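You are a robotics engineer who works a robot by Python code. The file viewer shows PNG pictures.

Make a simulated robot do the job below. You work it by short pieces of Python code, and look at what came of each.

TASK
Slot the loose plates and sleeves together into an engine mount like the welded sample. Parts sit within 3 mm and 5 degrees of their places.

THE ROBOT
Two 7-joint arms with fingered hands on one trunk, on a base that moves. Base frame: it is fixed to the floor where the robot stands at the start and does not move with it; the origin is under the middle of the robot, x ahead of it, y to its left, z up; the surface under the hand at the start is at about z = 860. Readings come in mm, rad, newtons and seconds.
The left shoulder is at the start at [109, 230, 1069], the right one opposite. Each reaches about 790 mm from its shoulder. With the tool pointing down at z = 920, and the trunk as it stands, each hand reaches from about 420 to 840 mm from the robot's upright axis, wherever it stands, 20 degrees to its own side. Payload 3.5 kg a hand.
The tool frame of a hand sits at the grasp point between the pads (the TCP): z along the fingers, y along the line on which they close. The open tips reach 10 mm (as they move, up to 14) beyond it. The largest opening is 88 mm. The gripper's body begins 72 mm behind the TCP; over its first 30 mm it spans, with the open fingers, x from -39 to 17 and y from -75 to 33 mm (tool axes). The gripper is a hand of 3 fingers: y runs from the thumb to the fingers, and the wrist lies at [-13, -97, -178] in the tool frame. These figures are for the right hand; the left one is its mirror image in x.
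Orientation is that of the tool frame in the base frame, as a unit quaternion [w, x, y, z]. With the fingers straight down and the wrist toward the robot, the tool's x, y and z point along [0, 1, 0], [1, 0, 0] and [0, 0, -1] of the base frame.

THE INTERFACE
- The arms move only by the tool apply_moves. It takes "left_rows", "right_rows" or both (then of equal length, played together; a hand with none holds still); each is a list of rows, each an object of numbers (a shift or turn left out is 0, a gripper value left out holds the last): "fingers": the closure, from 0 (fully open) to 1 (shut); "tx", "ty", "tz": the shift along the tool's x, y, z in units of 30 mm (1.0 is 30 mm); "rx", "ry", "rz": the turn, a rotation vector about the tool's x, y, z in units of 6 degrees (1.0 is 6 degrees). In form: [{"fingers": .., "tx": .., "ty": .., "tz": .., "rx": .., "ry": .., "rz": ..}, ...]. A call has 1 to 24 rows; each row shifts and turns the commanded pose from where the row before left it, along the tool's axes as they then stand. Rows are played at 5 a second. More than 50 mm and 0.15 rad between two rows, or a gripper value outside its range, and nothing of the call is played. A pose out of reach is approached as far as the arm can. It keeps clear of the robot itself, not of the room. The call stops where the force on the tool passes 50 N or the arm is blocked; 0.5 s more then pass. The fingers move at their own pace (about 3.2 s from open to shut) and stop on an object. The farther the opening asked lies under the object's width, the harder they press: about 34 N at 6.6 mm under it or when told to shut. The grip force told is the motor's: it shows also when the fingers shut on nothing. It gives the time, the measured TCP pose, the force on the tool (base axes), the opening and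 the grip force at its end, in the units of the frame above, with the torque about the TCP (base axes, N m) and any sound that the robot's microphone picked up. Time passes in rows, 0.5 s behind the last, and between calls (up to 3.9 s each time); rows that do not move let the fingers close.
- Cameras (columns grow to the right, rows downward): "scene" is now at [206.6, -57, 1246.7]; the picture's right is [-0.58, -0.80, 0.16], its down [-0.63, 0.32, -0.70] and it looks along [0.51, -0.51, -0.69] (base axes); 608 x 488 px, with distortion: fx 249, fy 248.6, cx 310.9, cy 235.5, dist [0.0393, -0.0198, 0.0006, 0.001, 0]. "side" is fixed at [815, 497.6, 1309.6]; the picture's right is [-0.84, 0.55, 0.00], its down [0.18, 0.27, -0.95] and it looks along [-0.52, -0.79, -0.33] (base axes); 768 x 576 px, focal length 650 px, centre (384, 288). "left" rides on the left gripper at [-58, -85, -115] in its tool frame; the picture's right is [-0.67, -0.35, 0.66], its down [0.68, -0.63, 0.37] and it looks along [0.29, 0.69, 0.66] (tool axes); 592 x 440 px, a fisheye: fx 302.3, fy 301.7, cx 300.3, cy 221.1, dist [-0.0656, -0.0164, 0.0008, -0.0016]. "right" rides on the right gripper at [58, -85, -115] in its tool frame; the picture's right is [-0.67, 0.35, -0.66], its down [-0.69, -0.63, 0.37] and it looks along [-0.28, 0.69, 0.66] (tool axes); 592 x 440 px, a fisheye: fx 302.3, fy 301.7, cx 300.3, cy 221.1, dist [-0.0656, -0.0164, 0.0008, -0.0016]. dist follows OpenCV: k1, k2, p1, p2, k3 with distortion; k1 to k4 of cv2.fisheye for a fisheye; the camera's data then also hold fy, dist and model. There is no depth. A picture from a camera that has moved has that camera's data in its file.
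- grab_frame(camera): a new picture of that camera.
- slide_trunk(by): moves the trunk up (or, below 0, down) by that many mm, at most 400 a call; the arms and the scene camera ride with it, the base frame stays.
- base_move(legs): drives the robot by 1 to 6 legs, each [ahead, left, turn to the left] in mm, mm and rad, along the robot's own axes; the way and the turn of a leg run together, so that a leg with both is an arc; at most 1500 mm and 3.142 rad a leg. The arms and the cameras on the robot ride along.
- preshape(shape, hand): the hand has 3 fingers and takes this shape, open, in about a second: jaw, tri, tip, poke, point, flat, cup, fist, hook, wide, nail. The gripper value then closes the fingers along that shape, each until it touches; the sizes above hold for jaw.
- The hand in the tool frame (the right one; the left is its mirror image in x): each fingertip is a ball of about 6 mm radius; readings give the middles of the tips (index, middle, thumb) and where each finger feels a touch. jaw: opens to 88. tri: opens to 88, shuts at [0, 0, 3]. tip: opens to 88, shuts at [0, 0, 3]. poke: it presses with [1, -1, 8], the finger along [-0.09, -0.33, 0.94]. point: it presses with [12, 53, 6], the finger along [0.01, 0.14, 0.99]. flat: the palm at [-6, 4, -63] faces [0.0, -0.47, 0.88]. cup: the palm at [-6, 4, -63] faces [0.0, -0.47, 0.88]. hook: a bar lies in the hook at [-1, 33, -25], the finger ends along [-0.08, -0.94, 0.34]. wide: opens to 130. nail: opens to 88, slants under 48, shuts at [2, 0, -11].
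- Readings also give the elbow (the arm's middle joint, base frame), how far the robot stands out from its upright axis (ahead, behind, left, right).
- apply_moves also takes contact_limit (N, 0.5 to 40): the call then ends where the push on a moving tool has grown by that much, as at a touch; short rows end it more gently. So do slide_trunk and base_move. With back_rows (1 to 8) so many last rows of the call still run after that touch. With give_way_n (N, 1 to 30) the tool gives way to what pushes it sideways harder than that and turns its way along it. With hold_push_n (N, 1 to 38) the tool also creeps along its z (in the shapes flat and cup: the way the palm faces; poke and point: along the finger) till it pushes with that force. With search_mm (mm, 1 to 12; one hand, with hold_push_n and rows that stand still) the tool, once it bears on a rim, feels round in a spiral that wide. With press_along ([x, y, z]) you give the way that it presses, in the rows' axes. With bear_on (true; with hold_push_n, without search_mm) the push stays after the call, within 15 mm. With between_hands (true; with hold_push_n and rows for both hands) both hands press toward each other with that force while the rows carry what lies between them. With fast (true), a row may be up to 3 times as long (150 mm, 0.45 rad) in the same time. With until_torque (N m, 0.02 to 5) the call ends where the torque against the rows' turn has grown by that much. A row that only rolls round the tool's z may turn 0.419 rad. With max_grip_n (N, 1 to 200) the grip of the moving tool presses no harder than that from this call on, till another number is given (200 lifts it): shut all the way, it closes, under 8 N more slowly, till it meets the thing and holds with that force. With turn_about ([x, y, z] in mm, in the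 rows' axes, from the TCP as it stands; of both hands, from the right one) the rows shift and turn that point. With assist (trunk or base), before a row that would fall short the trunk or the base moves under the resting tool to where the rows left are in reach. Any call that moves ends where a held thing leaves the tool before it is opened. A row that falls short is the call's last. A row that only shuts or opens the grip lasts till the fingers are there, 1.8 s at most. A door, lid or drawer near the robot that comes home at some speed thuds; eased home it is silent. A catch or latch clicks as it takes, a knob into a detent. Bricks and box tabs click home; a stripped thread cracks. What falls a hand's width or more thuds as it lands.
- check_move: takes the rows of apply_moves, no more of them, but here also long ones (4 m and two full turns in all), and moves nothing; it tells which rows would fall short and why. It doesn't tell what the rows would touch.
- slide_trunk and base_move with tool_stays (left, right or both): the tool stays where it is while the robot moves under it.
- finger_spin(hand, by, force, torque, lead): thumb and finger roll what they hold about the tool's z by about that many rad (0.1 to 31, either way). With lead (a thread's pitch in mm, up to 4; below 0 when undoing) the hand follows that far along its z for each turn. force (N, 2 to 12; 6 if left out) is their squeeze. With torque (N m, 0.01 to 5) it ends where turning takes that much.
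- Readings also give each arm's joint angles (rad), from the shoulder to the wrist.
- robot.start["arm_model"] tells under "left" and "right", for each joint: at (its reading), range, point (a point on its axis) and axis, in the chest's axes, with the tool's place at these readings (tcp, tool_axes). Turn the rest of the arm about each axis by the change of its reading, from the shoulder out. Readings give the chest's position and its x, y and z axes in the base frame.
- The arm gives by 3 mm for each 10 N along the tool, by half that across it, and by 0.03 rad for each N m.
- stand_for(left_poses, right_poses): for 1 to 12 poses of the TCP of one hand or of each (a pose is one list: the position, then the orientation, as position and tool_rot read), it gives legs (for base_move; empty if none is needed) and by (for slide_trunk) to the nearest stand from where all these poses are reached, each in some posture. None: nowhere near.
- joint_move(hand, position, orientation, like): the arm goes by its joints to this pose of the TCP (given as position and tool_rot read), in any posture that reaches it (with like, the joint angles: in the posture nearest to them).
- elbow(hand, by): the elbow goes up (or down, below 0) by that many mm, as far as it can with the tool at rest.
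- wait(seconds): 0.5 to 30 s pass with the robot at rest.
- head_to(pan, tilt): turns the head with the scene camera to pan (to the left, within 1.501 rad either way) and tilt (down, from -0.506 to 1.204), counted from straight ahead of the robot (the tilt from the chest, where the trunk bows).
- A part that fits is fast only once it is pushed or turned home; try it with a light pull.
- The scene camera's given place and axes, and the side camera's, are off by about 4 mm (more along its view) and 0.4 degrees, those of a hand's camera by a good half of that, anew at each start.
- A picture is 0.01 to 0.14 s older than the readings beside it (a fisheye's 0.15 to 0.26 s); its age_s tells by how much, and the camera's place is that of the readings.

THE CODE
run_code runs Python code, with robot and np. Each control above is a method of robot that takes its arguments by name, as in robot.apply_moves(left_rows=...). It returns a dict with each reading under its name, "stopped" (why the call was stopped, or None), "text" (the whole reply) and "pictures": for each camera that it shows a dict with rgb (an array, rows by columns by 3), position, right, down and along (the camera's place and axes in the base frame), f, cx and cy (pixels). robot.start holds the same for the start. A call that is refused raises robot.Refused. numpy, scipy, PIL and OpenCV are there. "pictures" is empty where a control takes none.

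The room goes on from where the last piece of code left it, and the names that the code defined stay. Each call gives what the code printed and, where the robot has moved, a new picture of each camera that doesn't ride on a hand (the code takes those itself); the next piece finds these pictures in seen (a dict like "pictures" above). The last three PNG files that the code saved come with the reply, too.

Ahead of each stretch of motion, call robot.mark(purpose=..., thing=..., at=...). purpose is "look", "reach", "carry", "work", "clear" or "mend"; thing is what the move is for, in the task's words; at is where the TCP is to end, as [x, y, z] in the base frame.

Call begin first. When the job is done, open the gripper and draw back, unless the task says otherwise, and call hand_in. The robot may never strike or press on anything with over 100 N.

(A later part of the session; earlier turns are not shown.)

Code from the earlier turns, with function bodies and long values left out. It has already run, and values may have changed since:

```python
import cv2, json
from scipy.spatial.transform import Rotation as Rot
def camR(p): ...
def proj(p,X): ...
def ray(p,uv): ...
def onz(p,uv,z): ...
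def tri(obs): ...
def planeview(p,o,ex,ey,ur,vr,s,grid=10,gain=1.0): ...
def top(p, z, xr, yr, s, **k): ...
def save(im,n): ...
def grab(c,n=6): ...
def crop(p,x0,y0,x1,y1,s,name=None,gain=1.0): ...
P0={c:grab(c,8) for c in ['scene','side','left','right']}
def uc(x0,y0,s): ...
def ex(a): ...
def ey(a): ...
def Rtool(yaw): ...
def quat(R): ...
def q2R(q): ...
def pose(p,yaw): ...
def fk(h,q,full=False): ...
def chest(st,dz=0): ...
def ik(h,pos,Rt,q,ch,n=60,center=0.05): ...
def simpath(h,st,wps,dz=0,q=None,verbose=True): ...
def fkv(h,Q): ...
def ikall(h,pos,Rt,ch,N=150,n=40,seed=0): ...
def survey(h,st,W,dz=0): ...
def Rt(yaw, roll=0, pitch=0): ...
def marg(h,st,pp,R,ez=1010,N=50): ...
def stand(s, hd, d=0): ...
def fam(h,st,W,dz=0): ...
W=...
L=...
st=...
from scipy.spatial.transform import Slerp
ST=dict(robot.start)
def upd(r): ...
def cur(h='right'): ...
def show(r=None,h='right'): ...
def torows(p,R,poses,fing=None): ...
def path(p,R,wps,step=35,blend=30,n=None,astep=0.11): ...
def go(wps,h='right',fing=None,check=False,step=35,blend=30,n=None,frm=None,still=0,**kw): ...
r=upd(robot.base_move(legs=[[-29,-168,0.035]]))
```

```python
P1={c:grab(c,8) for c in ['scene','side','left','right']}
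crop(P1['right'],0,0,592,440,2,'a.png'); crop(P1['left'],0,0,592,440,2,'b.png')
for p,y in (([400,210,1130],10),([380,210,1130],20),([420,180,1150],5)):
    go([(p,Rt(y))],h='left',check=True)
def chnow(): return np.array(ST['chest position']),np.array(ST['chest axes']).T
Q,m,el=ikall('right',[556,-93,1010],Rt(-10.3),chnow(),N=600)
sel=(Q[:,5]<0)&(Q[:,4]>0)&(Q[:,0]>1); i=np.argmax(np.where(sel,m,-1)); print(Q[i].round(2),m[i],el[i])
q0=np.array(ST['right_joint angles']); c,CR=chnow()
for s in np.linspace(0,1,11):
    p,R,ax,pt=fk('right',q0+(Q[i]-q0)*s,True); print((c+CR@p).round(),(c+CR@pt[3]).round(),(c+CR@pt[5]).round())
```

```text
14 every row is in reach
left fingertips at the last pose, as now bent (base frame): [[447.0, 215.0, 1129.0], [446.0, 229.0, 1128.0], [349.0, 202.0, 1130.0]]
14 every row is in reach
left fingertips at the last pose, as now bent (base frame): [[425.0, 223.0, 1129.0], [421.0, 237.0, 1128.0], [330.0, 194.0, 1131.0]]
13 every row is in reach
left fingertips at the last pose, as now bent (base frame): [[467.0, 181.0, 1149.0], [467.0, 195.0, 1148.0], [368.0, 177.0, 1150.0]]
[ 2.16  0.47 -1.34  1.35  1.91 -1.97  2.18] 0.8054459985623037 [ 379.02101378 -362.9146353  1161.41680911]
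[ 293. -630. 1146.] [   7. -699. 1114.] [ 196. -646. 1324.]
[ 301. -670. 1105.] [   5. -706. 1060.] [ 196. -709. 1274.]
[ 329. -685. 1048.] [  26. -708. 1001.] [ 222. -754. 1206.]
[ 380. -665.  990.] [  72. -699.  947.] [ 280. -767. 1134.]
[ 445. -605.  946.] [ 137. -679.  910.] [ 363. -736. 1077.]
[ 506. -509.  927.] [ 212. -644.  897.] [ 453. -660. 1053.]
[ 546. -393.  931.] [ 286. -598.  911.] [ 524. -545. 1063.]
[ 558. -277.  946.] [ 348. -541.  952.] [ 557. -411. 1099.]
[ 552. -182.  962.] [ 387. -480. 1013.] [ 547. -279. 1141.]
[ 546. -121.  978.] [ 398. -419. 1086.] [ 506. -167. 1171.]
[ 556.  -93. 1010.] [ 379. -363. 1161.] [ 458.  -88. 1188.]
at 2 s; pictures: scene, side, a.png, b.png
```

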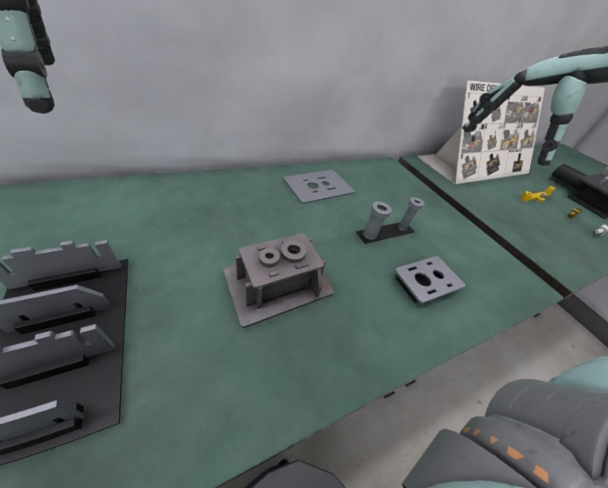

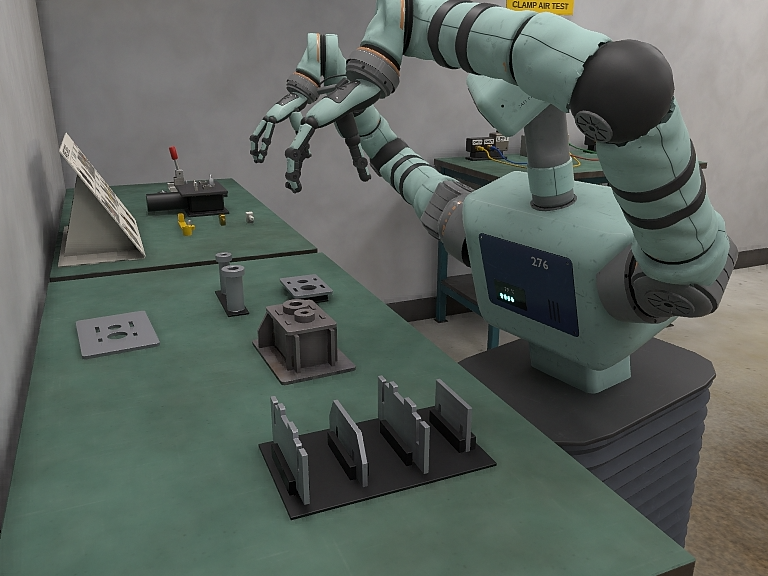

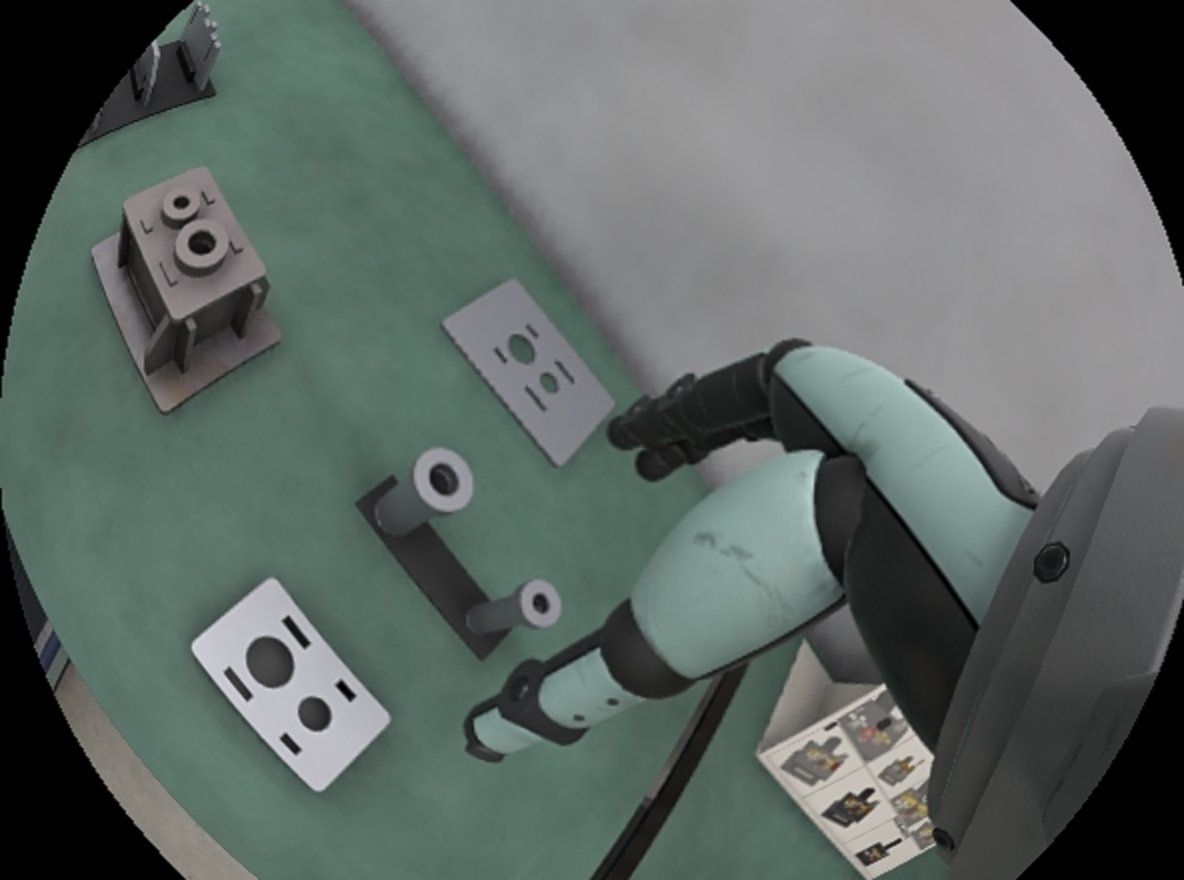

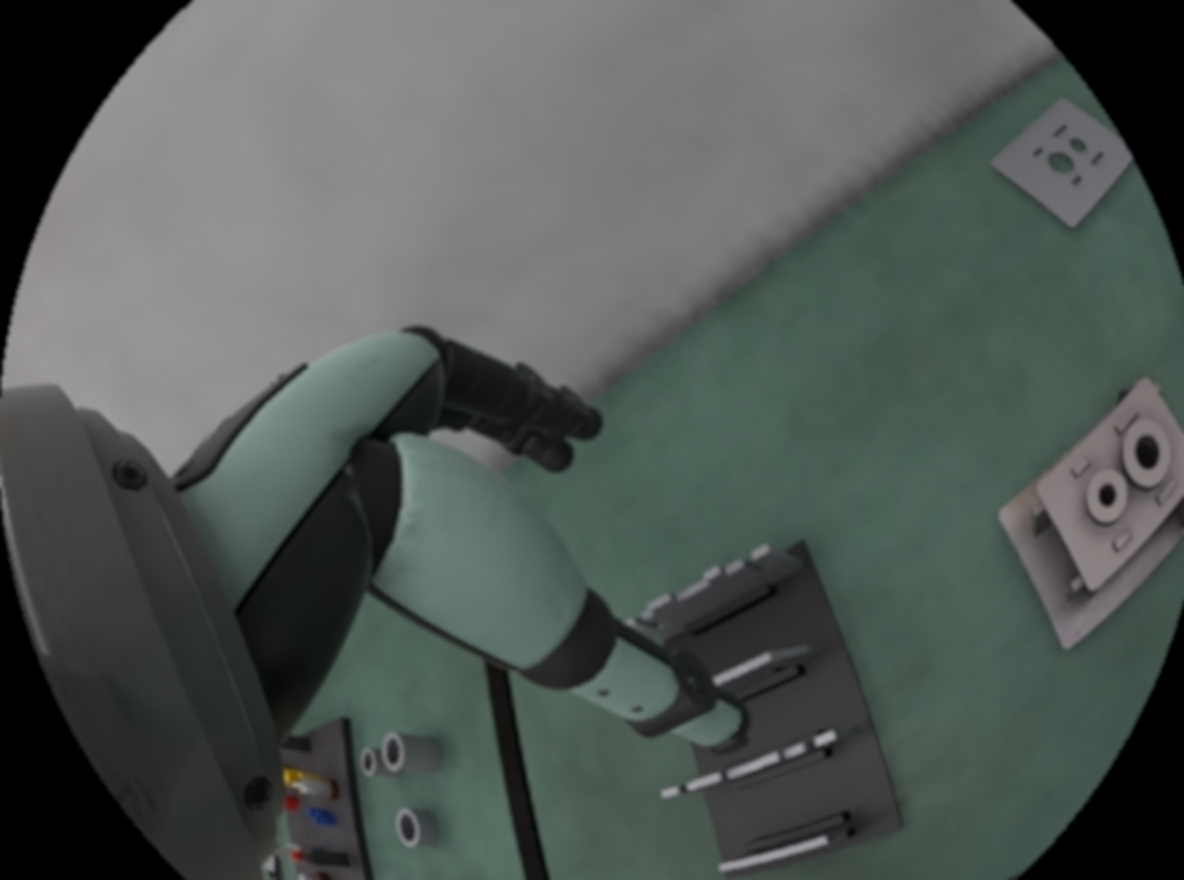

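```python
def both(wl,wr,n,fing=None,check=True,**kw):
    pl,Rl=cur('left'); pr,Rr_=cur('right')
    L=torows(pl,Rl,path(pl,Rl,wl,n=n)); R_=torows(pr,Rr_,path(pr,Rr_,wr,n=n,blend=80),fing)
    if check: r=robot.check_move(left_rows=L,right_rows=R_); print(r['text'])
    else: r=upd(robot.apply_moves(left_rows=L,right_rows=R_,**kw)); show(r)
    return r
wl=[([390,210,1130],Rt(15))]
both(wl,[([556,-93,1010],Rt(-10.3))],20)
both(wl,[([560,-560,1100],Rt(-5)),([556,-93,1010],Rt(-10.3))],22)
both(wl,[([560,-560,1100],Rt(-5))],22)
for pp in ([295,-632,1143],[400,-600,1143],[500,-600,1100],[560,-600,1050],[450,-450,1100]):
    Q,m,el=ikall('right',pp,Rt(0),chnow(),N=1500)
    sel=(Q[:,5]<0)&(Q[:,4]>0); Q,m,el=Q[sel],m[sel],el[sel]; print(pp)
    for q1 in np.arange(-1,2.6,0.4):
        i=np.argmin(abs(Q[:,0]-q1)); print('   ',Q[i].round(2),'%.2f'%m[i],el[i].round())
```

```text
right hand would fall short: row 13, 14, 15, 16, 17, 18, 19, 20 (row 13: joint 2 at its end (1 is at the shoulder); short by 19.0 mm and 0.0 rad; another posture of the arm reaches the last pose; with assist the robot looks for a place from which the rows are in reach)
left fingertips at the last pose, as now bent (base frame): [[436.0, 219.0, 1129.0], [434.0, 232.0, 1128.0], [339.0, 198.0, 1131.0]]
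right fingertips at the last pose, as now bent (base frame): [[604.0, -97.0, 1010.0], [602.0, -111.0, 1009.0], [506.0, -84.0, 1011.0]]
right hand would fall short: row 15, 16, 17, 18, 19, 20, 21, 22 (row 15: joint 2 at its end (1 is at the shoulder); short by 41.0 mm and 0.0 rad; another posture of the arm reaches the last pose; with assist the robot looks for a place from which the rows are in reach)
left fingertips at the last pose, as now bent (base frame): [[436.0, 219.0, 1129.0], [433.0, 233.0, 1128.0], [339.0, 198.0, 1130.0]]
right fingertips at the last pose, as now bent (base frame): [[604.0, -97.0, 1011.0], [603.0, -111.0, 1010.0], [506.0, -84.0, 1012.0]]
every row is in reach
left fingertips at the last pose, as now bent (base frame): [[436.0, 219.0, 1129.0], [433.0, 233.0, 1128.0], [339.0, 198.0, 1130.0]]
right fingertips at the last pose, as now bent (base frame): [[608.0, -560.0, 1101.0], [608.0, -574.0, 1100.0], [509.0, -556.0, 1102.0]]
[295, -632, 1143]
    [-1.    1.48  2.07  1.91  2.62 -2.07  0.98] 0.15 [-1.00e+00 -6.97e+02  1.12e+03]
    [-0.6   1.55  1.84  1.9   2.71 -2.36  1.21] 0.15 [  38. -708. 1091.]
    [-0.25  1.57  1.61  1.9   2.86 -2.64  1.46] 0.00 [  70. -711. 1072.]
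    [-0.25  1.57  1.61  1.9   2.86 -2.64  1.46] 0.00 [  70. -711. 1072.]
    [-0.25  1.57  1.61  1.9   2.86 -2.64  1.46] 0.00 [  70. -711. 1072.]
    [ 1.67  2.57 -0.87  1.96  2.71 -1.7   0.59] 0.00 [ -46. -642. 1171.]
    [ 1.67  2.57 -0.87  1.96  2.71 -1.7   0.59] 0.00 [ -46. -642. 1171.]
    [ 1.78  2.52 -0.9   1.96  2.69 -1.79  0.68] 0.05 [ -37. -654. 1155.]
    [ 2.18  2.39 -1.08  1.98  2.68 -2.11  0.96] 0.18 [   4. -684. 1113.]
[400, -600, 1143]
    [-0.99  1.79  1.97  1.76  2.4  -1.94  1.01] 0.16 [  89. -693. 1147.]
    [-0.59  1.8   1.62  1.76  2.42 -2.02  1.07] 0.44 [ 100. -696. 1135.]
    [-0.2   1.79  1.28  1.76  2.44 -2.1   1.12] 0.42 [ 111. -697. 1125.]
    [ 0.2   1.76  0.95  1.77  2.48 -2.21  1.2 ] 0.38 [ 126. -699. 1112.]
    [ 0.61  1.67  0.65  1.79  2.56 -2.44  1.37] 0.31 [ 153. -699. 1091.]
    [ 1.    2.5  -0.5   1.82  2.7  -1.31  0.47] 0.07 [  25. -618. 1248.]
    [ 1.4   2.23 -0.61  1.84  2.51 -1.65  0.79] 0.34 [  55. -670. 1187.]
    [ 1.81  2.12 -0.88  1.86  2.47 -1.83  0.93] 0.40 [  77. -685. 1159.]
    [ 2.2   2.09 -1.21  1.88  2.44 -1.94  1.01] 0.42 [  91. -691. 1144.]
[500, -600, 1100]
    [-1.    1.99  1.74  1.54  2.18 -1.63  0.82] 0.15 [ 151. -676. 1156.]
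    [-0.59  1.99  1.31  1.55  2.22 -1.6   0.8 ] 0.56 [ 148. -675. 1161.]
    [-0.19  2.01  0.88  1.56  2.26 -1.56  0.78] 0.56 [ 145. -673. 1168.]
    [ 0.22  2.06  0.41  1.58  2.31 -1.48  0.73] 0.51 [ 138. -668. 1182.]
    [ 0.41  2.27 -0.    1.6   2.48 -1.22  0.53] 0.30 [ 121. -639. 1230.]
    [ 1.04  1.61 -0.    1.64  2.18 -2.07  1.06] 0.69 [ 200. -685. 1088.]
    [ 1.38  1.84 -0.57  1.67  2.22 -1.71  0.88] 0.64 [ 160. -684. 1143.]
    [ 1.8   1.88 -1.04  1.69  2.21 -1.65  0.85] 0.65 [ 154. -683. 1153.]
    [ 2.19  1.88 -1.45  1.7   2.2  -1.62  0.83] 0.66 [ 151. -682. 1159.]
[560, -600, 1050]
    [-1.03  2.13  1.56  1.4   2.11 -1.38  0.68] 0.13 [ 189. -660. 1157.]
    [-0.6   2.15  1.04  1.4   2.21 -1.27  0.62] 0.42 [ 183. -653. 1178.]
    [-0.2   2.26  0.47  1.43  2.39 -1.08  0.48] 0.30 [ 177. -633. 1213.]
    [-0.05  2.55 -0.02  1.44  2.86 -0.83  0.1 ] 0.00 [ 181. -576. 1266.]
    [ 1.1   1.32 -0.    1.53  1.92 -2.14  1.  ] 0.73 [ 258. -660. 1033.]
    [ 1.1   1.32 -0.    1.53  1.92 -2.14  1.  ] 0.73 [ 258. -660. 1033.]
    [ 1.4   1.68 -0.69  1.55  2.04 -1.6   0.81] 0.83 [ 206. -677. 1117.]
    [ 1.8   0.29  1.2   1.57  0.32 -2.65  0.07] 0.21 [ 399. -392. 1055.]
    [ 2.2   1.75 -1.68  1.57  2.09 -1.35  0.71] 0.77 [ 189. -669. 1164.]
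[450, -450, 1100]
    [-1.04  2.1   1.96  1.96  2.2  -1.83  1.44] 0.11 [ 178. -661. 1165.]
    [-0.64  2.09  1.53  1.95  2.22 -1.73  1.39] 0.47 [ 167. -659. 1180.]
    [-0.21  2.11  1.06  1.96  2.25 -1.63  1.33] 0.45 [ 155. -654. 1196.]
    [ 0.19  2.19  0.6   1.98  2.3  -1.48  1.24] 0.37 [ 137. -643. 1220.]
    [ 0.5   2.57  0.06  2.    2.51 -1.02  0.87] 0.00 [  89. -575. 1290.]
    [ 1.35  1.29 -0.07  2.06  2.68 -2.86  2.18] 0.00 [ 284. -641. 1063.]
    [ 1.4   1.48 -0.24  2.07  2.39 -2.37  1.79] 0.45 [ 248. -661. 1098.]
    [ 1.8   1.71 -0.81  2.09  2.27 -1.93  1.53] 0.42 [ 197. -670. 1154.]
    [ 2.19  1.76 -1.26  2.1   2.23 -1.8   1.46] 0.41 [ 182. -668. 1173.]
at 2 s; pictures: scene, side
```

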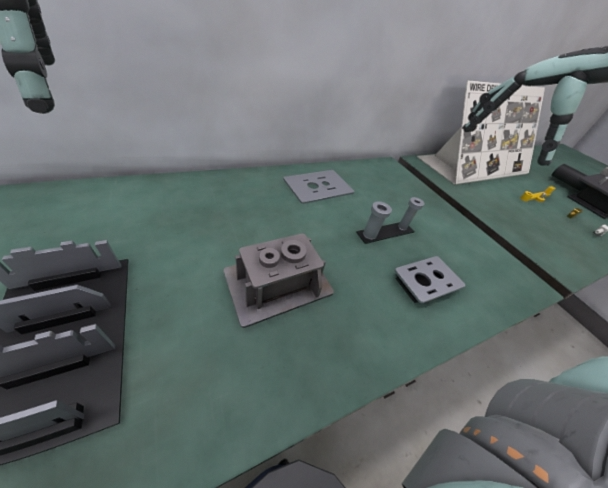

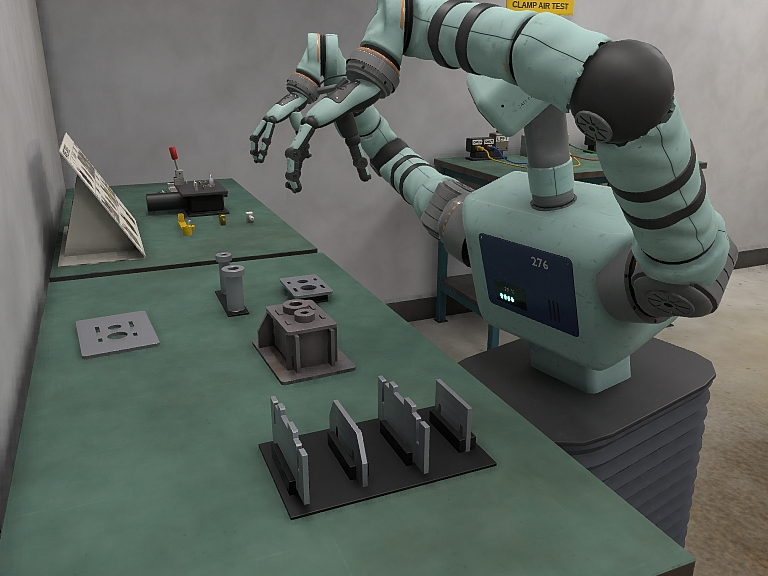

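```python
def jsim(pp,R,like,h='right'):
    Q,m,el=ikall(h,pp,R,chnow(),N=1500)
    i=np.argmin(np.linalg.norm(Q-np.array(like),axis=1)); print(Q[i].round(2),m[i])
    q0=np.array(ST[h+'_joint angles']); c,CR=chnow()
    for s in np.linspace(0,1,9):
        p,R,ax,pt=fk(h,q0+(Q[i]-q0)*s,True); print((c+CR@p).round(),(c+CR@pt[3]).round(),(c+CR@pt[5]).round(),(CR@R)[:,2].round(2))
    return Q[i]
qa=jsim([450,-450,1120],Rt(-3),[1.9,1.75,-0.92,2.09,2.25,-1.88,1.5])
qb=jsim([480,-380,1120],Rt(-5),[2.1,1.5,-1.2,2.0,2.25,-1.88,1.7])
```

```text
[ 1.98  1.69 -0.94  2.05  2.32 -2.01  1.61] 0.46691128460829123
[ 293. -630. 1146.] [   7. -699. 1114.] [ 196. -646. 1324.] [ 0.  0. -1.]
[ 322. -617. 1113.] [  38. -709. 1080.] [ 228. -655. 1289.] [-0.01  0.12 -0.99]
[ 354. -590. 1090.] [  78. -712. 1060.] [ 266. -643. 1265.] [-0.04  0.19 -0.98]
[ 385. -555. 1079.] [ 119. -709. 1054.] [ 303. -616. 1254.] [-0.07  0.21 -0.97]
[ 410. -519. 1077.] [ 157. -701. 1063.] [ 332. -579. 1255.] [-0.09  0.19 -0.98]
[ 428. -487. 1082.] [ 186. -691. 1083.] [ 351. -539. 1262.] [-0.09  0.15 -0.98]
[ 440. -464. 1092.] [ 203. -680. 1110.] [ 359. -503. 1274.] [-0.08  0.09 -0.99]
[ 447. -452. 1105.] [ 208. -671. 1139.] [ 359. -475. 1286.] [-0.04  0.04 -1.  ]
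[ 450. -450. 1120.] [ 202. -664. 1166.] [ 353. -458. 1298.] [-0. -0. -1.]
[ 2.2   1.46 -1.19  1.98  2.25 -2.01  1.8 ] 0.5376402631843502
[ 293. -630. 1146.] [   7. -699. 1114.] [ 196. -646. 1324.] [ 0.  0. -1.]
[ 320. -626. 1107.] [  34. -710. 1071.] [ 225. -667. 1282.] [-0.01  0.16 -0.99]
[ 358. -600. 1078.] [  77. -713. 1040.] [ 268. -663. 1249.] [-0.04  0.28 -0.96]
[ 397. -559. 1062.] [ 128. -708. 1027.] [ 316. -636. 1231.] [-0.09  0.34 -0.94]
[ 430. -508. 1058.] [ 179. -696. 1032.] [ 359. -589. 1230.] [-0.13  0.34 -0.93]
[ 454. -456. 1065.] [ 223. -679. 1057.] [ 387. -531. 1241.] [-0.15  0.29 -0.94]
[ 468. -414. 1078.] [ 254. -658. 1096.] [ 398. -472. 1260.] [-0.14  0.21 -0.97]
[ 476. -387. 1096.] [ 265. -638. 1144.] [ 395. -420. 1279.] [-0.09  0.1  -0.99]
[ 480. -380. 1120.] [ 256. -620. 1194.] [ 382. -384. 1298.] [-0. -0. -1.]
at 2 s; pictures: none, as the robot has not moved
```

```python
robot.mark(purpose='reach',thing='far side plate in the rack',at=[556,-93,985])
r=upd(robot.joint_move(hand='right',position=[450,-450,1120],orientation=quat(Rt(-3)),like=[float(x) for x in qa])); show(r)
P2={c:grab(c,8) for c in ['right']}
crop(P2['right'],0,0,592,440,2,'a.png')
both(wl,[([556,-93,985],Rt(-10.3))],15)
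```

```text
t 6.9 stop None pos [ 450.1 -449.3 1119.6] yaw -3.0 zax [-0.001 -0.001 -1.   ] F [-0.1, 0.7, 0.6] T [-0.01, 0.02, -0.01] gap 87.7 grip 0.0 
   q [1.957, 1.684, -0.902, 2.053, 2.334, -2.037, 1.635] elbow [204.1, -663.8, 1164.7] tips [[4.7, 49.2, 1.8], [-9.6, 50.0, 2.7], [0.2, -50.9, 0.9]]
every row is in reach
left fingertips at the last pose, as now bent (base frame): [[436.0, 219.0, 1129.0], [433.0, 233.0, 1128.0], [339.0, 198.0, 1131.0]]
right fingertips at the last pose, as now bent (base frame): [[605.0, -97.0, 984.0], [604.0, -111.0, 983.0], [507.0, -85.0, 985.0]]
at 7 s; pictures: scene, side, a.png
```

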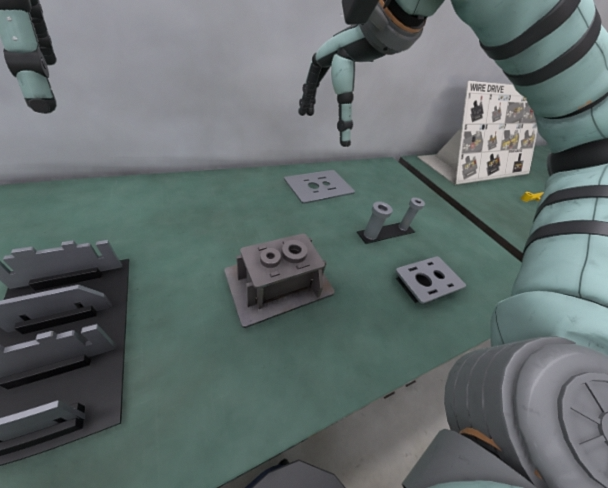

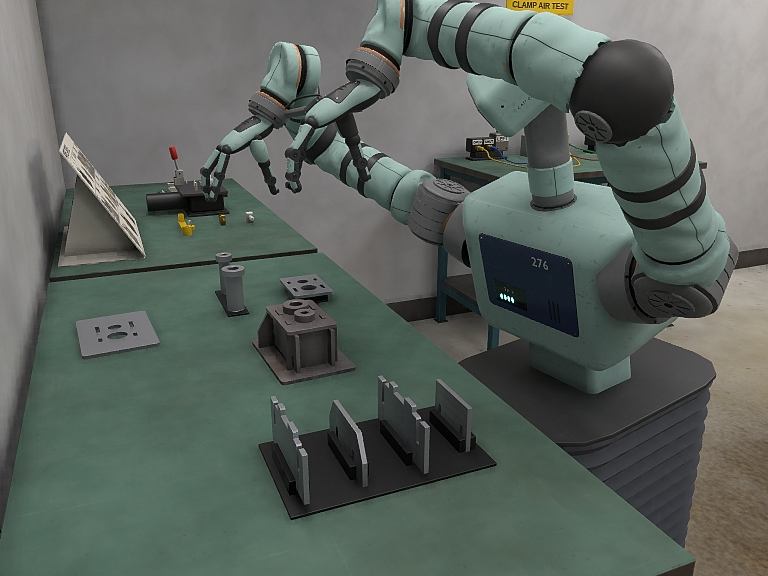

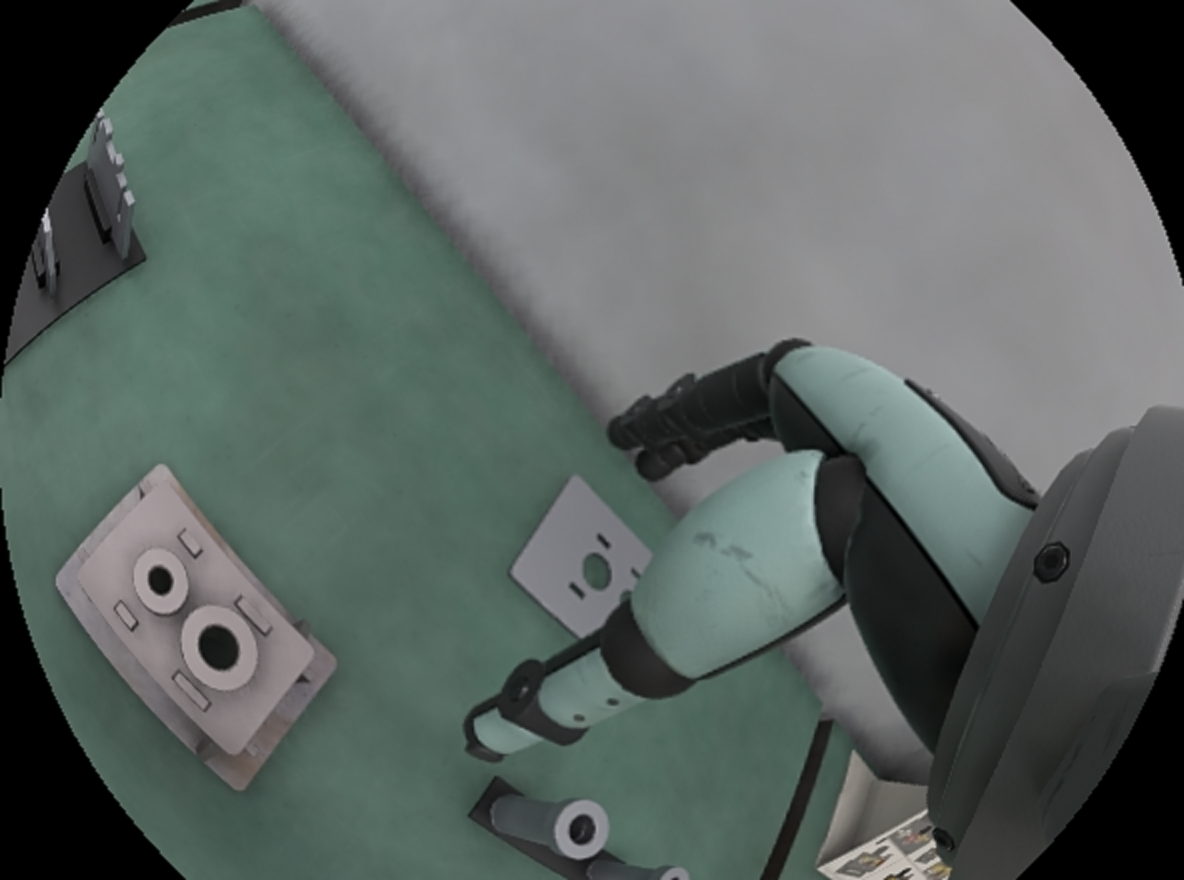

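```python
robot.mark(purpose='reach',thing='far side plate in the rack',at=[556,-93,995])
r=both(wl,[([556,-93,995],Rt(-10.3))],15,fing=0.62,check=False)
P3={c:grab(c,8) for c in ['right','scene','side']}
crop(P3['right'],0,0,592,440,2,'a.png',gain=1.2); print(r['text'])
```

```text
t 11.1 stop None pos [557.3 -93.  993.8] yaw -10.4 zax [ 0.003 -0.    -1.   ] F [-0.2, -0.3, 0.0] T [-0.03, 0.0, 0.02] gap 33.8 grip 0.0 
   q [2.094, 0.466, -1.281, 1.382, 1.861, -2.028, 2.222] elbow [383.4, -370.0, 1144.7] tips [[5.2, 21.7, 3.6], [-9.1, 22.5, 2.6], [-0.4, -22.3, 2.1]]
time_s: 11.1
left_position: [388.1, 212.1, 1131.5]
left_tool_rot: [0.0, 0.607, 0.794, -0.003]
left_wrist_force: [0.2, 0.4, -0.3]
left_ft_torque: [0.0, -0.01, 0.01]
left_finger_gap: 87.9
left_grip_force: 0.0
left_shape: jaw
left_fingertips: [[-4.8, 49.1, 2.2], [9.4, 49.9, 3.5], [0.2, -50.0, 1.2]]
left_joint angles: [2.354, 1.943, -1.312, 2.059, 2.388, -2.059, 1.545]
left_elbow: [94.3, 348.0, 1165.0]
right_position: [557.3, -93.0, 993.8]
right_tool_rot: [0.001, 0.768, 0.64, 0.001]
right_wrist_force: [-0.2, -0.3, 0.0]
right_ft_torque: [-0.03, 0.0, 0.02]
right_finger_gap: 33.8
right_grip_force: 0.0
right_shape: jaw
right_fingertips: [[5.2, 21.7, 3.6], [-9.1, 22.5, 2.6], [-0.4, -22.3, 2.1]]
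right_joint angles: [2.094, 0.466, -1.281, 1.382, 1.861, -2.028, 2.222]
right_elbow: [383.4, -370.0, 1144.7]
left joints allow a turn about the tool's z of: [1.047, -0.873]
right joints allow a turn about the tool's z of: [0.698, -2.269]
trunk travel left (down, up): [-132.0, 322.0]
robot x, y, heading: [-26.2, -174.3, 0.03]
stands out: [637.0, 241.0, 589.0, 296.0]
chest position: [29.0, -171.0, 1048.6]
chest axes: [[0.9618, 0.0313, -0.2721], [-0.033, 0.9995, -0.0014], [0.2719, 0.0103, 0.9623]]
head pan, tilt: [-0.649, 0.553]
at 11 s; pictures: scene, side, a.png
```

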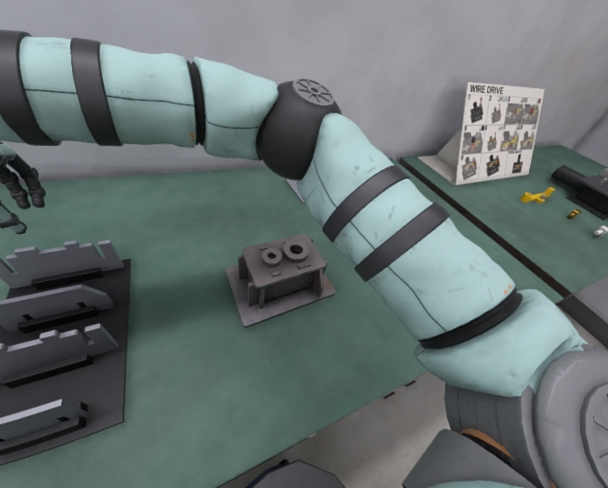

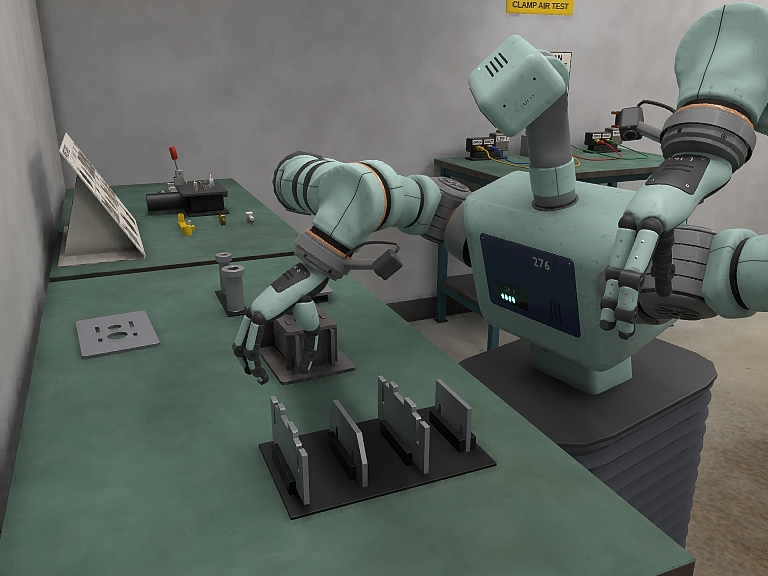

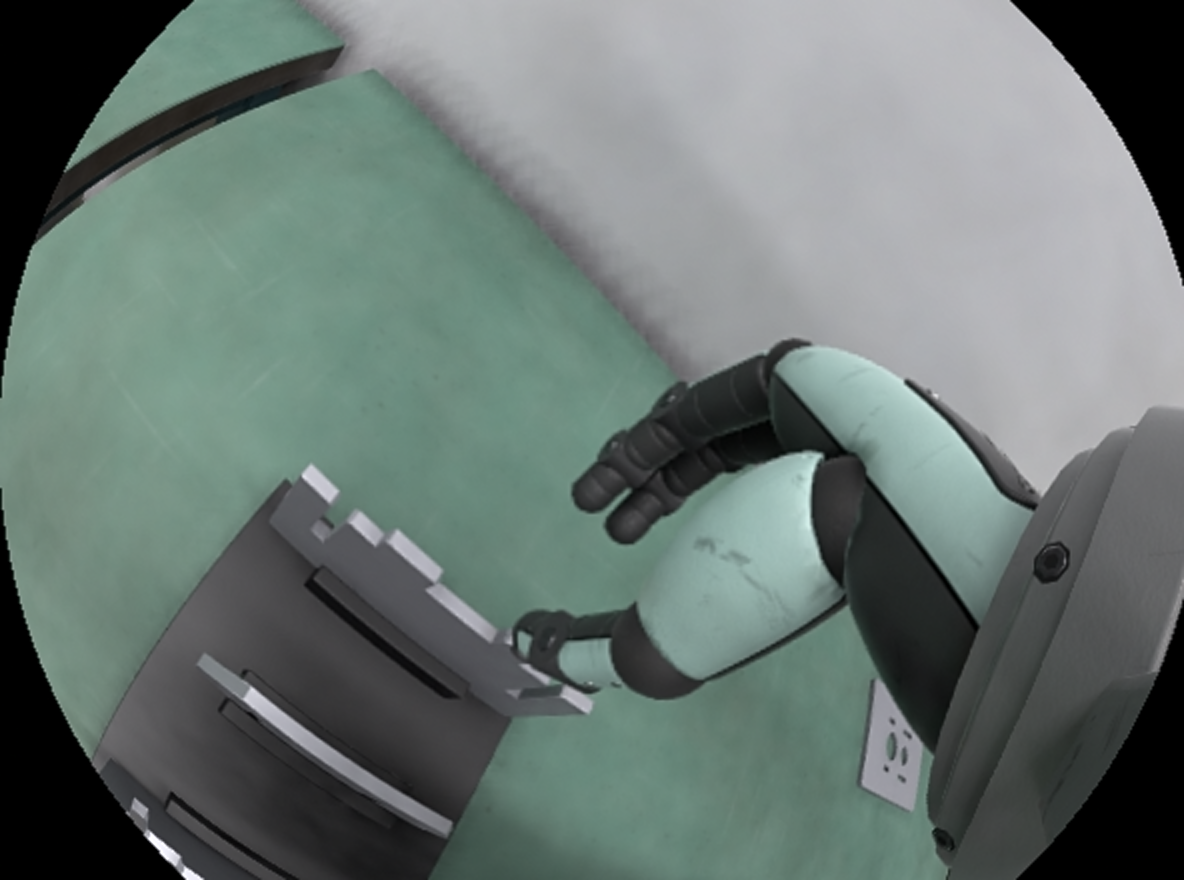

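```python
DM=dict(t=6.,L=67.5,H=60.,sy=50.,sw=7.2,sd=30.,th=8.5,tl0=12.,tl1=33.,ts0=-32.,ts1=-19.,bh=5.5,
 bs0=20.,bs1=34.,bl0=-35.,bl1=-10.,bx=60.,by=85.,bt=6.,sx=28.,bw=7.,ks0=19.,ks1=35.,kl0=-38.,kl1=-10.,hb=17.,rb=16.,hs=-25.,rs=11.,
 ch=59.5,cw=40.5,gw=57.,gt=40.,gh=30.,cd=30.5,csw=7.2,tx=42.,ty=62.,tw=7.6,tc=0.8,tt=6.,
 R1=15.,C1=20.,I1=9.,R2=10.,C2=15.,I2=5.5,SL=85.,CH=10.)
def rect(a0,a1,b0,b1): return np.array([[a0,b0],[a1,b0],[a1,b1],[a0,b1]],float)
def circ(a,b,r,n=32): t=np.arange(n)*2*np.pi/n; return np.stack([a+r*np.cos(t),b+r*np.sin(t)],1)
def rrect(a,b,r=5):
    o=[]
    for k,(sa,sb) in enumerate([(1,1),(-1,1),(-1,-1),(1,-1)]):
        for t in np.linspace(0,np.pi/2,3)+k*np.pi/2: o.append([sa*(a-r)+r*np.cos(t),sb*(b-r)+r*np.sin(t)])
    return np.array(o)
def shape(kind,d):
    # returns loops, (c0,c1), axis order
    if kind=='side':
        w=d['sw']/2;H=d['H'];L=d['L'];s=d['sy'];T=H+d['th'];b=-d['bh']
        o=[[-L,0],[d['bl0'],0],[d['bl0'],b],[d['bl1'],b],[d['bl1'],0],[d['bs0'],0],[d['bs0'],b],[d['bs1'],b],[d['bs1'],0],[L,0],[L,H],[s+w,H],[s+w,H-d['sd']],[s-w,H-d['sd']],[s-w,H],[d['tl1'],H],[d['tl1'],T],[d['tl0'],T],[d['tl0'],H],[d['ts1'],H],[d['ts1'],T],[d['ts0'],T],[d['ts0'],H],[-s+w,H],[-s+w,H-d['sd']],[-s-w,H-d['sd']],[-s-w,H],[-L,H]]
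        return [np.array(o)],(-d['t']/2,d['t']/2),'v'
    if kind in('plain','gusset'):
        w=d['csw']/2;s=d['sx'];H=d['ch'];W=d['cw'] if kind=='plain' else d['gw']
        o=[[-W,0],[-s-w,0],[-s-w,d['cd']],[-s+w,d['cd']],[-s+w,0],[s-w,0],[s-w,d['cd']],[s+w,d['cd']],[s+w,0],[W,0]]
        o+=[[W,H],[-W,H]] if kind=='plain' else [[W,d['gh']],[d['gt'],H],[-d['gt'],H],[-W,d['gh']]]
        return [np.array(o)],(-d['t']/2,d['t']/2),'v'
    if kind=='base':
        l=[rrect(d['bx'],d['by'])]; w=d['bw']/2
        for s in(-d['sx'],d['sx']): l+=[rect(s-w,s+w,d['ks0'],d['ks1']),rect(s-w,s+w,d['kl0'],d['kl1'])]
        return l+[circ(0,d['hb'],d['rb']),circ(0,d['hs'],d['rs'])],(-d['bt'],0),'h'
    if kind=='top':
        l=[rrect(d['tx'],d['ty'])]; w=d['tw']/2; c=d['tc']
        for s in(-d['sx'],d['sx']): l+=[rect(s-w,s+w,d['tl0']-c,d['tl1']+c),rect(s-w,s+w,d['ts0']-c,d['ts1']+c)]
        return l+[circ(0,d['hb'],d['rb']),circ(0,d['hs'],d['rs'])],(-d['tt'],0),'h'
    if kind in('col1','col2'): k=kind[3]; return [circ(0,0,d['C'+k]),circ(0,0,d['I'+k])],(-d['CH'],0),'h'
    if kind in('tub1','tub2'): k=kind[3]; return [circ(0,0,d['R'+k])],(-d['SL'],-d['CH']),'h'
def to3(ab,c,o):
    c=np.broadcast_to(c,(len(ab),))
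    return np.stack([c,ab[:,0],ab[:,1]],1) if o=='v' else np.stack([ab[:,0],ab[:,1],c],1)
def edges(kind,d,camloc=None):
    loops,(c0,c1),o=shape(kind,d); A=[];B=[]
    for l in loops:
        n=np.roll(l,-1,0)
        for c in(c0,c1): A.append(to3(l,c,o));B.append(to3(n,c,o))
        if o=='v': A.append(to3(l,c0,o));B.append(to3(l,c1,o))
    if kind[:3]=='tub' and camloc is not None:
        r=d['R'+kind[3]]; a0=np.arctan2(camloc[1],camloc[0]); da=np.arccos(min(1,r/np.hypot(*camloc[:2])))
        l=np.array([[r*np.cos(a0+s*da),r*np.sin(a0+s*da)] for s in(-1,1)]); A.append(to3(l,c0,o));B.append(to3(l,c1,o))
    return np.vstack(A),np.vstack(B)
def PR(x): return np.array(x[:3],float),Rot.from_euler('ZYX',[x[3],x[4],x[5]],degrees=True).as_matrix()
def toX(p,R): return np.r_[p,Rot.from_matrix(R).as_euler('ZYX',degrees=True)]
def occl(X,cam,kind,x,d):
    loops,(c0,c1),o=shape(kind,d); p,R=PR(x)
    M=np.zeros((2000,2000),np.uint8)
    for i,l in enumerate(loops): cv2.fillPoly(M,[np.round((l+100)*10).astype(np.int32)],1 if i==0 else 0)
    M=cv2.erode(M,np.ones((3,3),np.uint8))
    A=(X-p)@R; Dd=(cam-p)@R-A; Dd/=np.linalg.norm(Dd,axis=1)[:,None]
    if o=='v': A=A[:,[1,2,0]];Dd=Dd[:,[1,2,0]]
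    lo=np.r_[loops[0].min(0),c0+.05];hi=np.r_[loops[0].max(0),c1-.05]
    t1=(lo-A)/(Dd+1e-12);t2=(hi-A)/(Dd+1e-12); tn=np.maximum(np.minimum(t1,t2).max(1),0.2);tf=np.maximum(t1,t2).min(1)
    out=np.zeros(len(X),bool)
    for s in np.linspace(0,1,30):
        q=A+Dd*(tn+(tf-tn)*s)[:,None]; ij=np.clip(np.round((q[:,:2]+100)*10),0,1999).astype(int)
        out|=(M[ij[:,1],ij[:,0]]>0)&(tf>tn)
    return out
CAL={c:np.zeros(6) for c in('scene','side','left','right')}
def cal(p,c=None):
    c=CAL[p['cam']] if c is None else c
    R=camR(p); q=dict(p); q['position']=p['position']+c[:3]@R
    R2=Rot.from_rotvec(c[3:],degrees=True).as_matrix()@R; q['right'],q['down'],q['along']=R2; return q
for PP in(P0,P1,P2,P3):
    for c in PP: PP[c]['cam']=c
_grab=grab
def grab(c,n=8):
    p=_grab(c,n); p['cam']=c; p['tool']=cur(); p['tips']=np.array(ST['right_fingertips']); return p
def samples(p,objs,name,d,sp=2.0):
    kind,x=objs[name]; o,R=PR(x); cl=(p['position']-o)@R; A,B=edges(kind,d,cl)
    ln=np.linalg.norm(proj(p,A@R.T+o)-proj(p,B@R.T+o),axis=1); L3=np.linalg.norm(A-B,axis=1); I=[];S_=[]
    for i,l in enumerate(ln):
        n=int(min(max((l-2)/sp,1),150)); I+=[i]*n; m=min(1.0/max(l,1e-3),.5); S_+=list(m+(1-2*m)*(np.arange(n)+.5)/n)
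    I=np.array(I);S_=np.array(S_); X=(A[I]+(B-A)[I]*S_[:,None])@R.T+o; T=((B-A)[I]/L3[I,None])@R.T
    vis=np.ones(len(X),bool)
    for k2,x2 in objs.values(): vis&=~occl(X,p['position'],k2,x2,d)
    uv=proj(p,X); t=proj(p,X+0.1*T)-uv; t/=np.linalg.norm(t,axis=1)[:,None]+1e-12
    h,w=p['rgb'].shape[:2]; vis&=(uv[:,0]>4)&(uv[:,0]<w-5)&(uv[:,1]>4)&(uv[:,1]<h-5)
    dd=X-p['position']; vis&=dd@camR(p)[2]/np.linalg.norm(dd,axis=1)>0.45
    if p.get('model')=='fisheye': vis&=np.hypot(uv[:,0]-p['cx'],uv[:,1]-p['cy'])<292
    if 'mask' in p:
        ij=np.clip(np.round(uv),0,[w-1,h-1]).astype(int); vis&=p['mask'][ij[:,1],ij[:,0]]==0
    return I[vis],S_[vis],uv[vis],np.stack([-t[vis,1],t[vis,0]],1),cl
def setmask(p,polys,s=2):
    m=np.zeros(p['rgb'].shape[:2],np.uint8)
    for q in polys: cv2.fillPoly(m,[np.round(np.array(q)/s).astype(np.int32)],1)
    p['mask']=m
def findedge(p,uv,n,w,thr=2.5):
    if len(uv)==0: return uv,np.zeros(0,bool),np.zeros(0)
    ts=np.arange(-w-1,w+1.01,0.125); t=np.stack([n[:,1],-n[:,0]],1); im=p['rgb'].astype(np.float32); v=0
    for k in(-0.7,0,0.7):
        q=(uv[:,None]+n[:,None]*ts[None,:,None]+k*t[:,None]).astype(np.float32)
        v=v+cv2.remap(im,q[...,0],q[...,1],cv2.INTER_CUBIC)/3
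    g=np.linalg.norm(v[:,12:]-v[:,:-12],axis=2)/1.5/np.sqrt(3); tt=ts[6:-6]
    pk=np.zeros_like(g,bool); pk[:,1:-1]=(g[:,1:-1]>=g[:,:-2])&(g[:,1:-1]>g[:,2:])&(g[:,1:-1]>thr)
    sc_=np.where(pk,np.sqrt(g)*np.exp(-0.5*(tt/(0.7*w))**2),0); j=sc_.argmax(1); ok=sc_.max(1)>0
    return uv+n*tt[j][:,None],ok,g[np.arange(len(j)),j]
def overlay(p,objs,box=None,s=4,name=None,gain=1.3,names=None,d=None):
    q=cal(p); U=[samples(q,objs,k,d or DM,1.5)[2] for k in(names or objs)]; U=np.vstack(U)
    h,w=p['rgb'].shape[:2]
    if box is None: box=(max(int(U[:,0].min())-10,0),max(int(U[:,1].min())-10,0),min(int(U[:,0].max())+10,w),min(int(U[:,1].max())+10,h))
    im=crop(p,*box,s,gain=gain)
    for u,v in U: cv2.circle(im,(int(round((u-box[0]+.5)*s-.5)),int(round((v-box[1]+.5)*s-.5))),1,(255,60,0),-1)
    if name: save(im,name)
    return im
OB={'B':['side',np.array([556.3,-93.5,871,-10.3,0,0])],'A':['side',np.array([418.8,-68.5,871,-10.3,0,0])],
 'G':['gusset',np.array([487.6,-81,865.3,-10.3,0,0])],'P':['plain',np.array([350,-56.2,865.3,-10.3,0,0])],
 'base':['base',np.array([631,-634,867,-5.3,0,0.])],'top':['top',np.array([259.8,-634.6,884.5,-10,0,0])],
 'c1':['col1',np.array([415.7,-624.5,949,0,0,0])],'c2':['col2',np.array([396.2,-724.6,949,0,0,0])]}
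OB['t1']=['tub1',OB['c1'][1]]; OB['t2']=['tub2',OB['c2'][1]]
HOPEN=[[600,420],[680,365],[800,330],[1184,380],[1184,880],[920,880],[920,750],[840,620],[690,700],[570,750],[480,770],[455,720],[510,655],[600,620],[660,520],[720,470],[640,490]]
for PP in(P0,P1,P2): setmask(PP['right'],[HOPEN])
setmask(P3['right'],[[[565,490],[610,430],[680,370],[800,330],[1184,380],[1184,880],[920,880],[920,750],[840,620],[690,705],[570,695],[505,650],[515,605],[625,600],[660,530],[610,550]]])
overlay(P3['right'],OB,(40,220,320,440),4,'a.png'); overlay(P1['right'],OB,(80,130,320,410),4,'b.png')
```

```text
at 11 s; pictures: a.png, b.png
```

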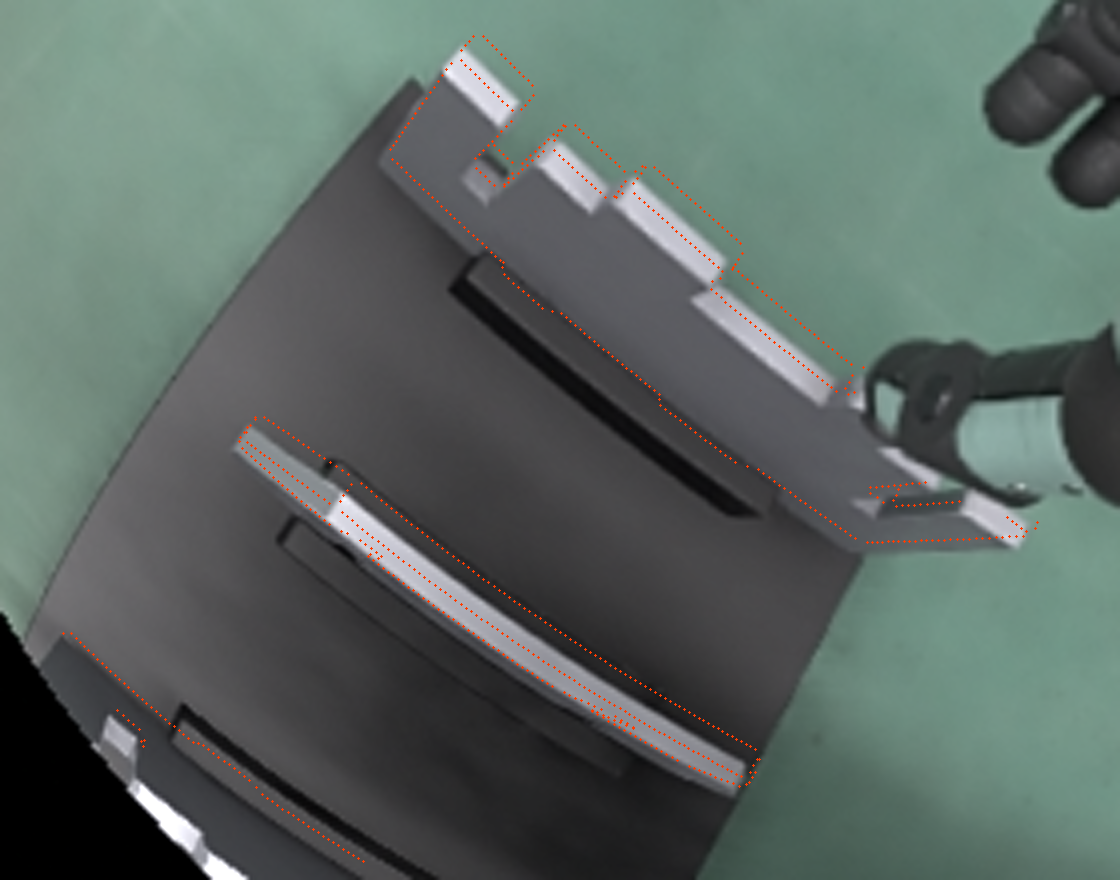

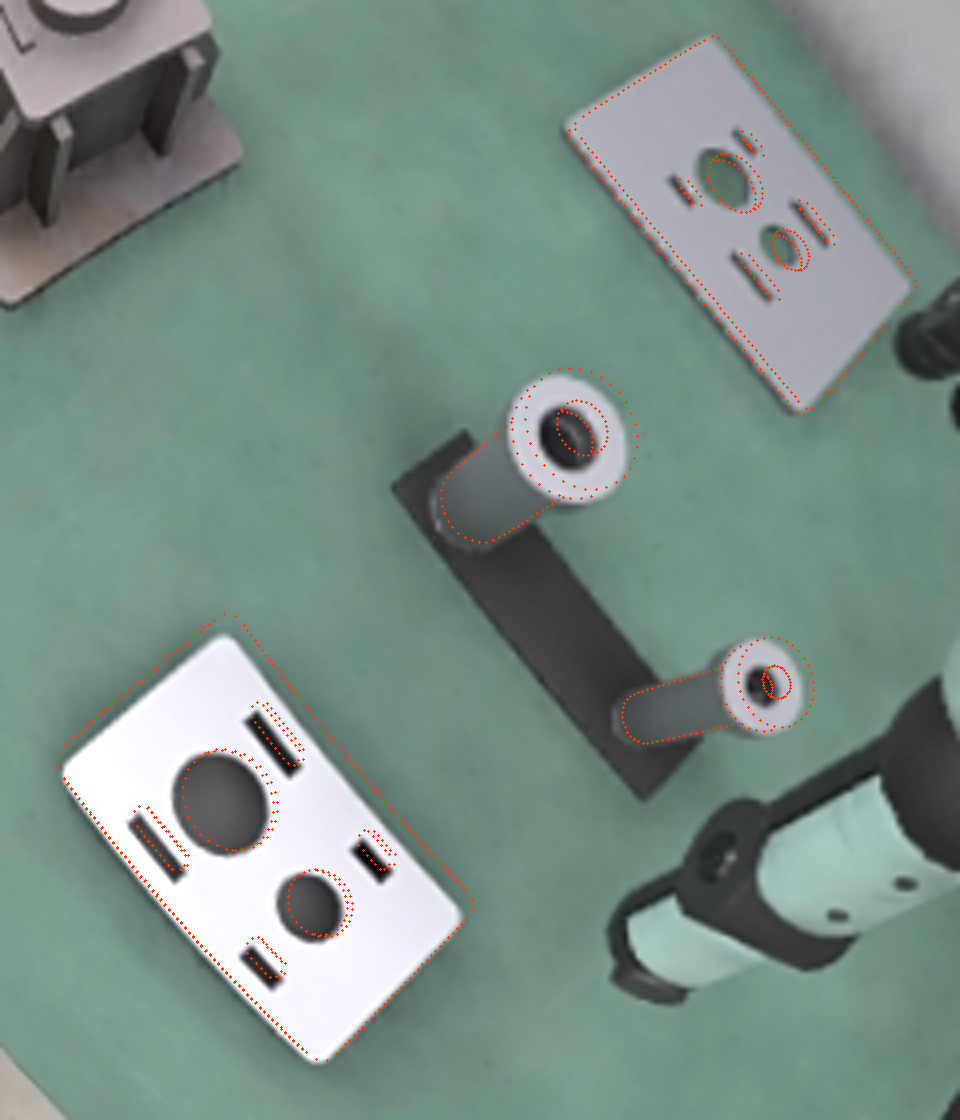

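```python
p,R=cur(); tips=np.array(ST['right_fingertips'])@R.T+p
P3['right']['tool']=cur()
def tipimg(pc,tips,box,s,rad=6):
    q=cal(pc); im=crop(pc,*box,s,gain=1.8); Rc=camR(q)
    for t in tips:
        d=t-q['position']; d/=np.linalg.norm(d); a=np.cross(d,[0,0,1]); a/=np.linalg.norm(a); b=np.cross(d,a)
        for u,v in proj(q,[t]+[t+rad*(a*np.cos(k)+b*np.sin(k)) for k in np.linspace(0,6.28,30)]):
            cv2.circle(im,(int(round((u-box[0]+.5)*s-.5)),int(round((v-box[1]+.5)*s-.5))),1,(255,60,0),-1)
    return im
save(tipimg(P3['right'],tips,(240,210,350,360),7),'a.png')
save(np.hstack([tipimg(P3['side'],tips,(230,330,330,400),9),tipimg(P3['scene'],tips,(0,170,60,240),9)]),'b.png')
print(proj(P3['right'],tips),proj(P3['side'],tips),proj(P3['scene'],tips))
print((P3['right']['position']-p)@R, camR(P3['right'])@R)
```

```text
[[293.89358463 242.81799584]
 [312.42123655 257.787268  ]
 [270.35893248 311.39723679]] [[265.01816701 380.79287029]
 [261.19973262 374.47877832]
 [303.47039086 370.28468535]] [[ 22.8211885  207.24060996]
 [ 37.05354598 204.76146447]
 [ 17.67036953 228.90212923]]
[  58.8276931   -85.99537595 -114.6276923 ] [[-0.67037114  0.35081497 -0.65385885]
 [-0.68569359 -0.62965701  0.36517987]
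 [-0.28359625  0.69315287  0.66265547]]
at 11 s; pictures: a.png, b.png
```

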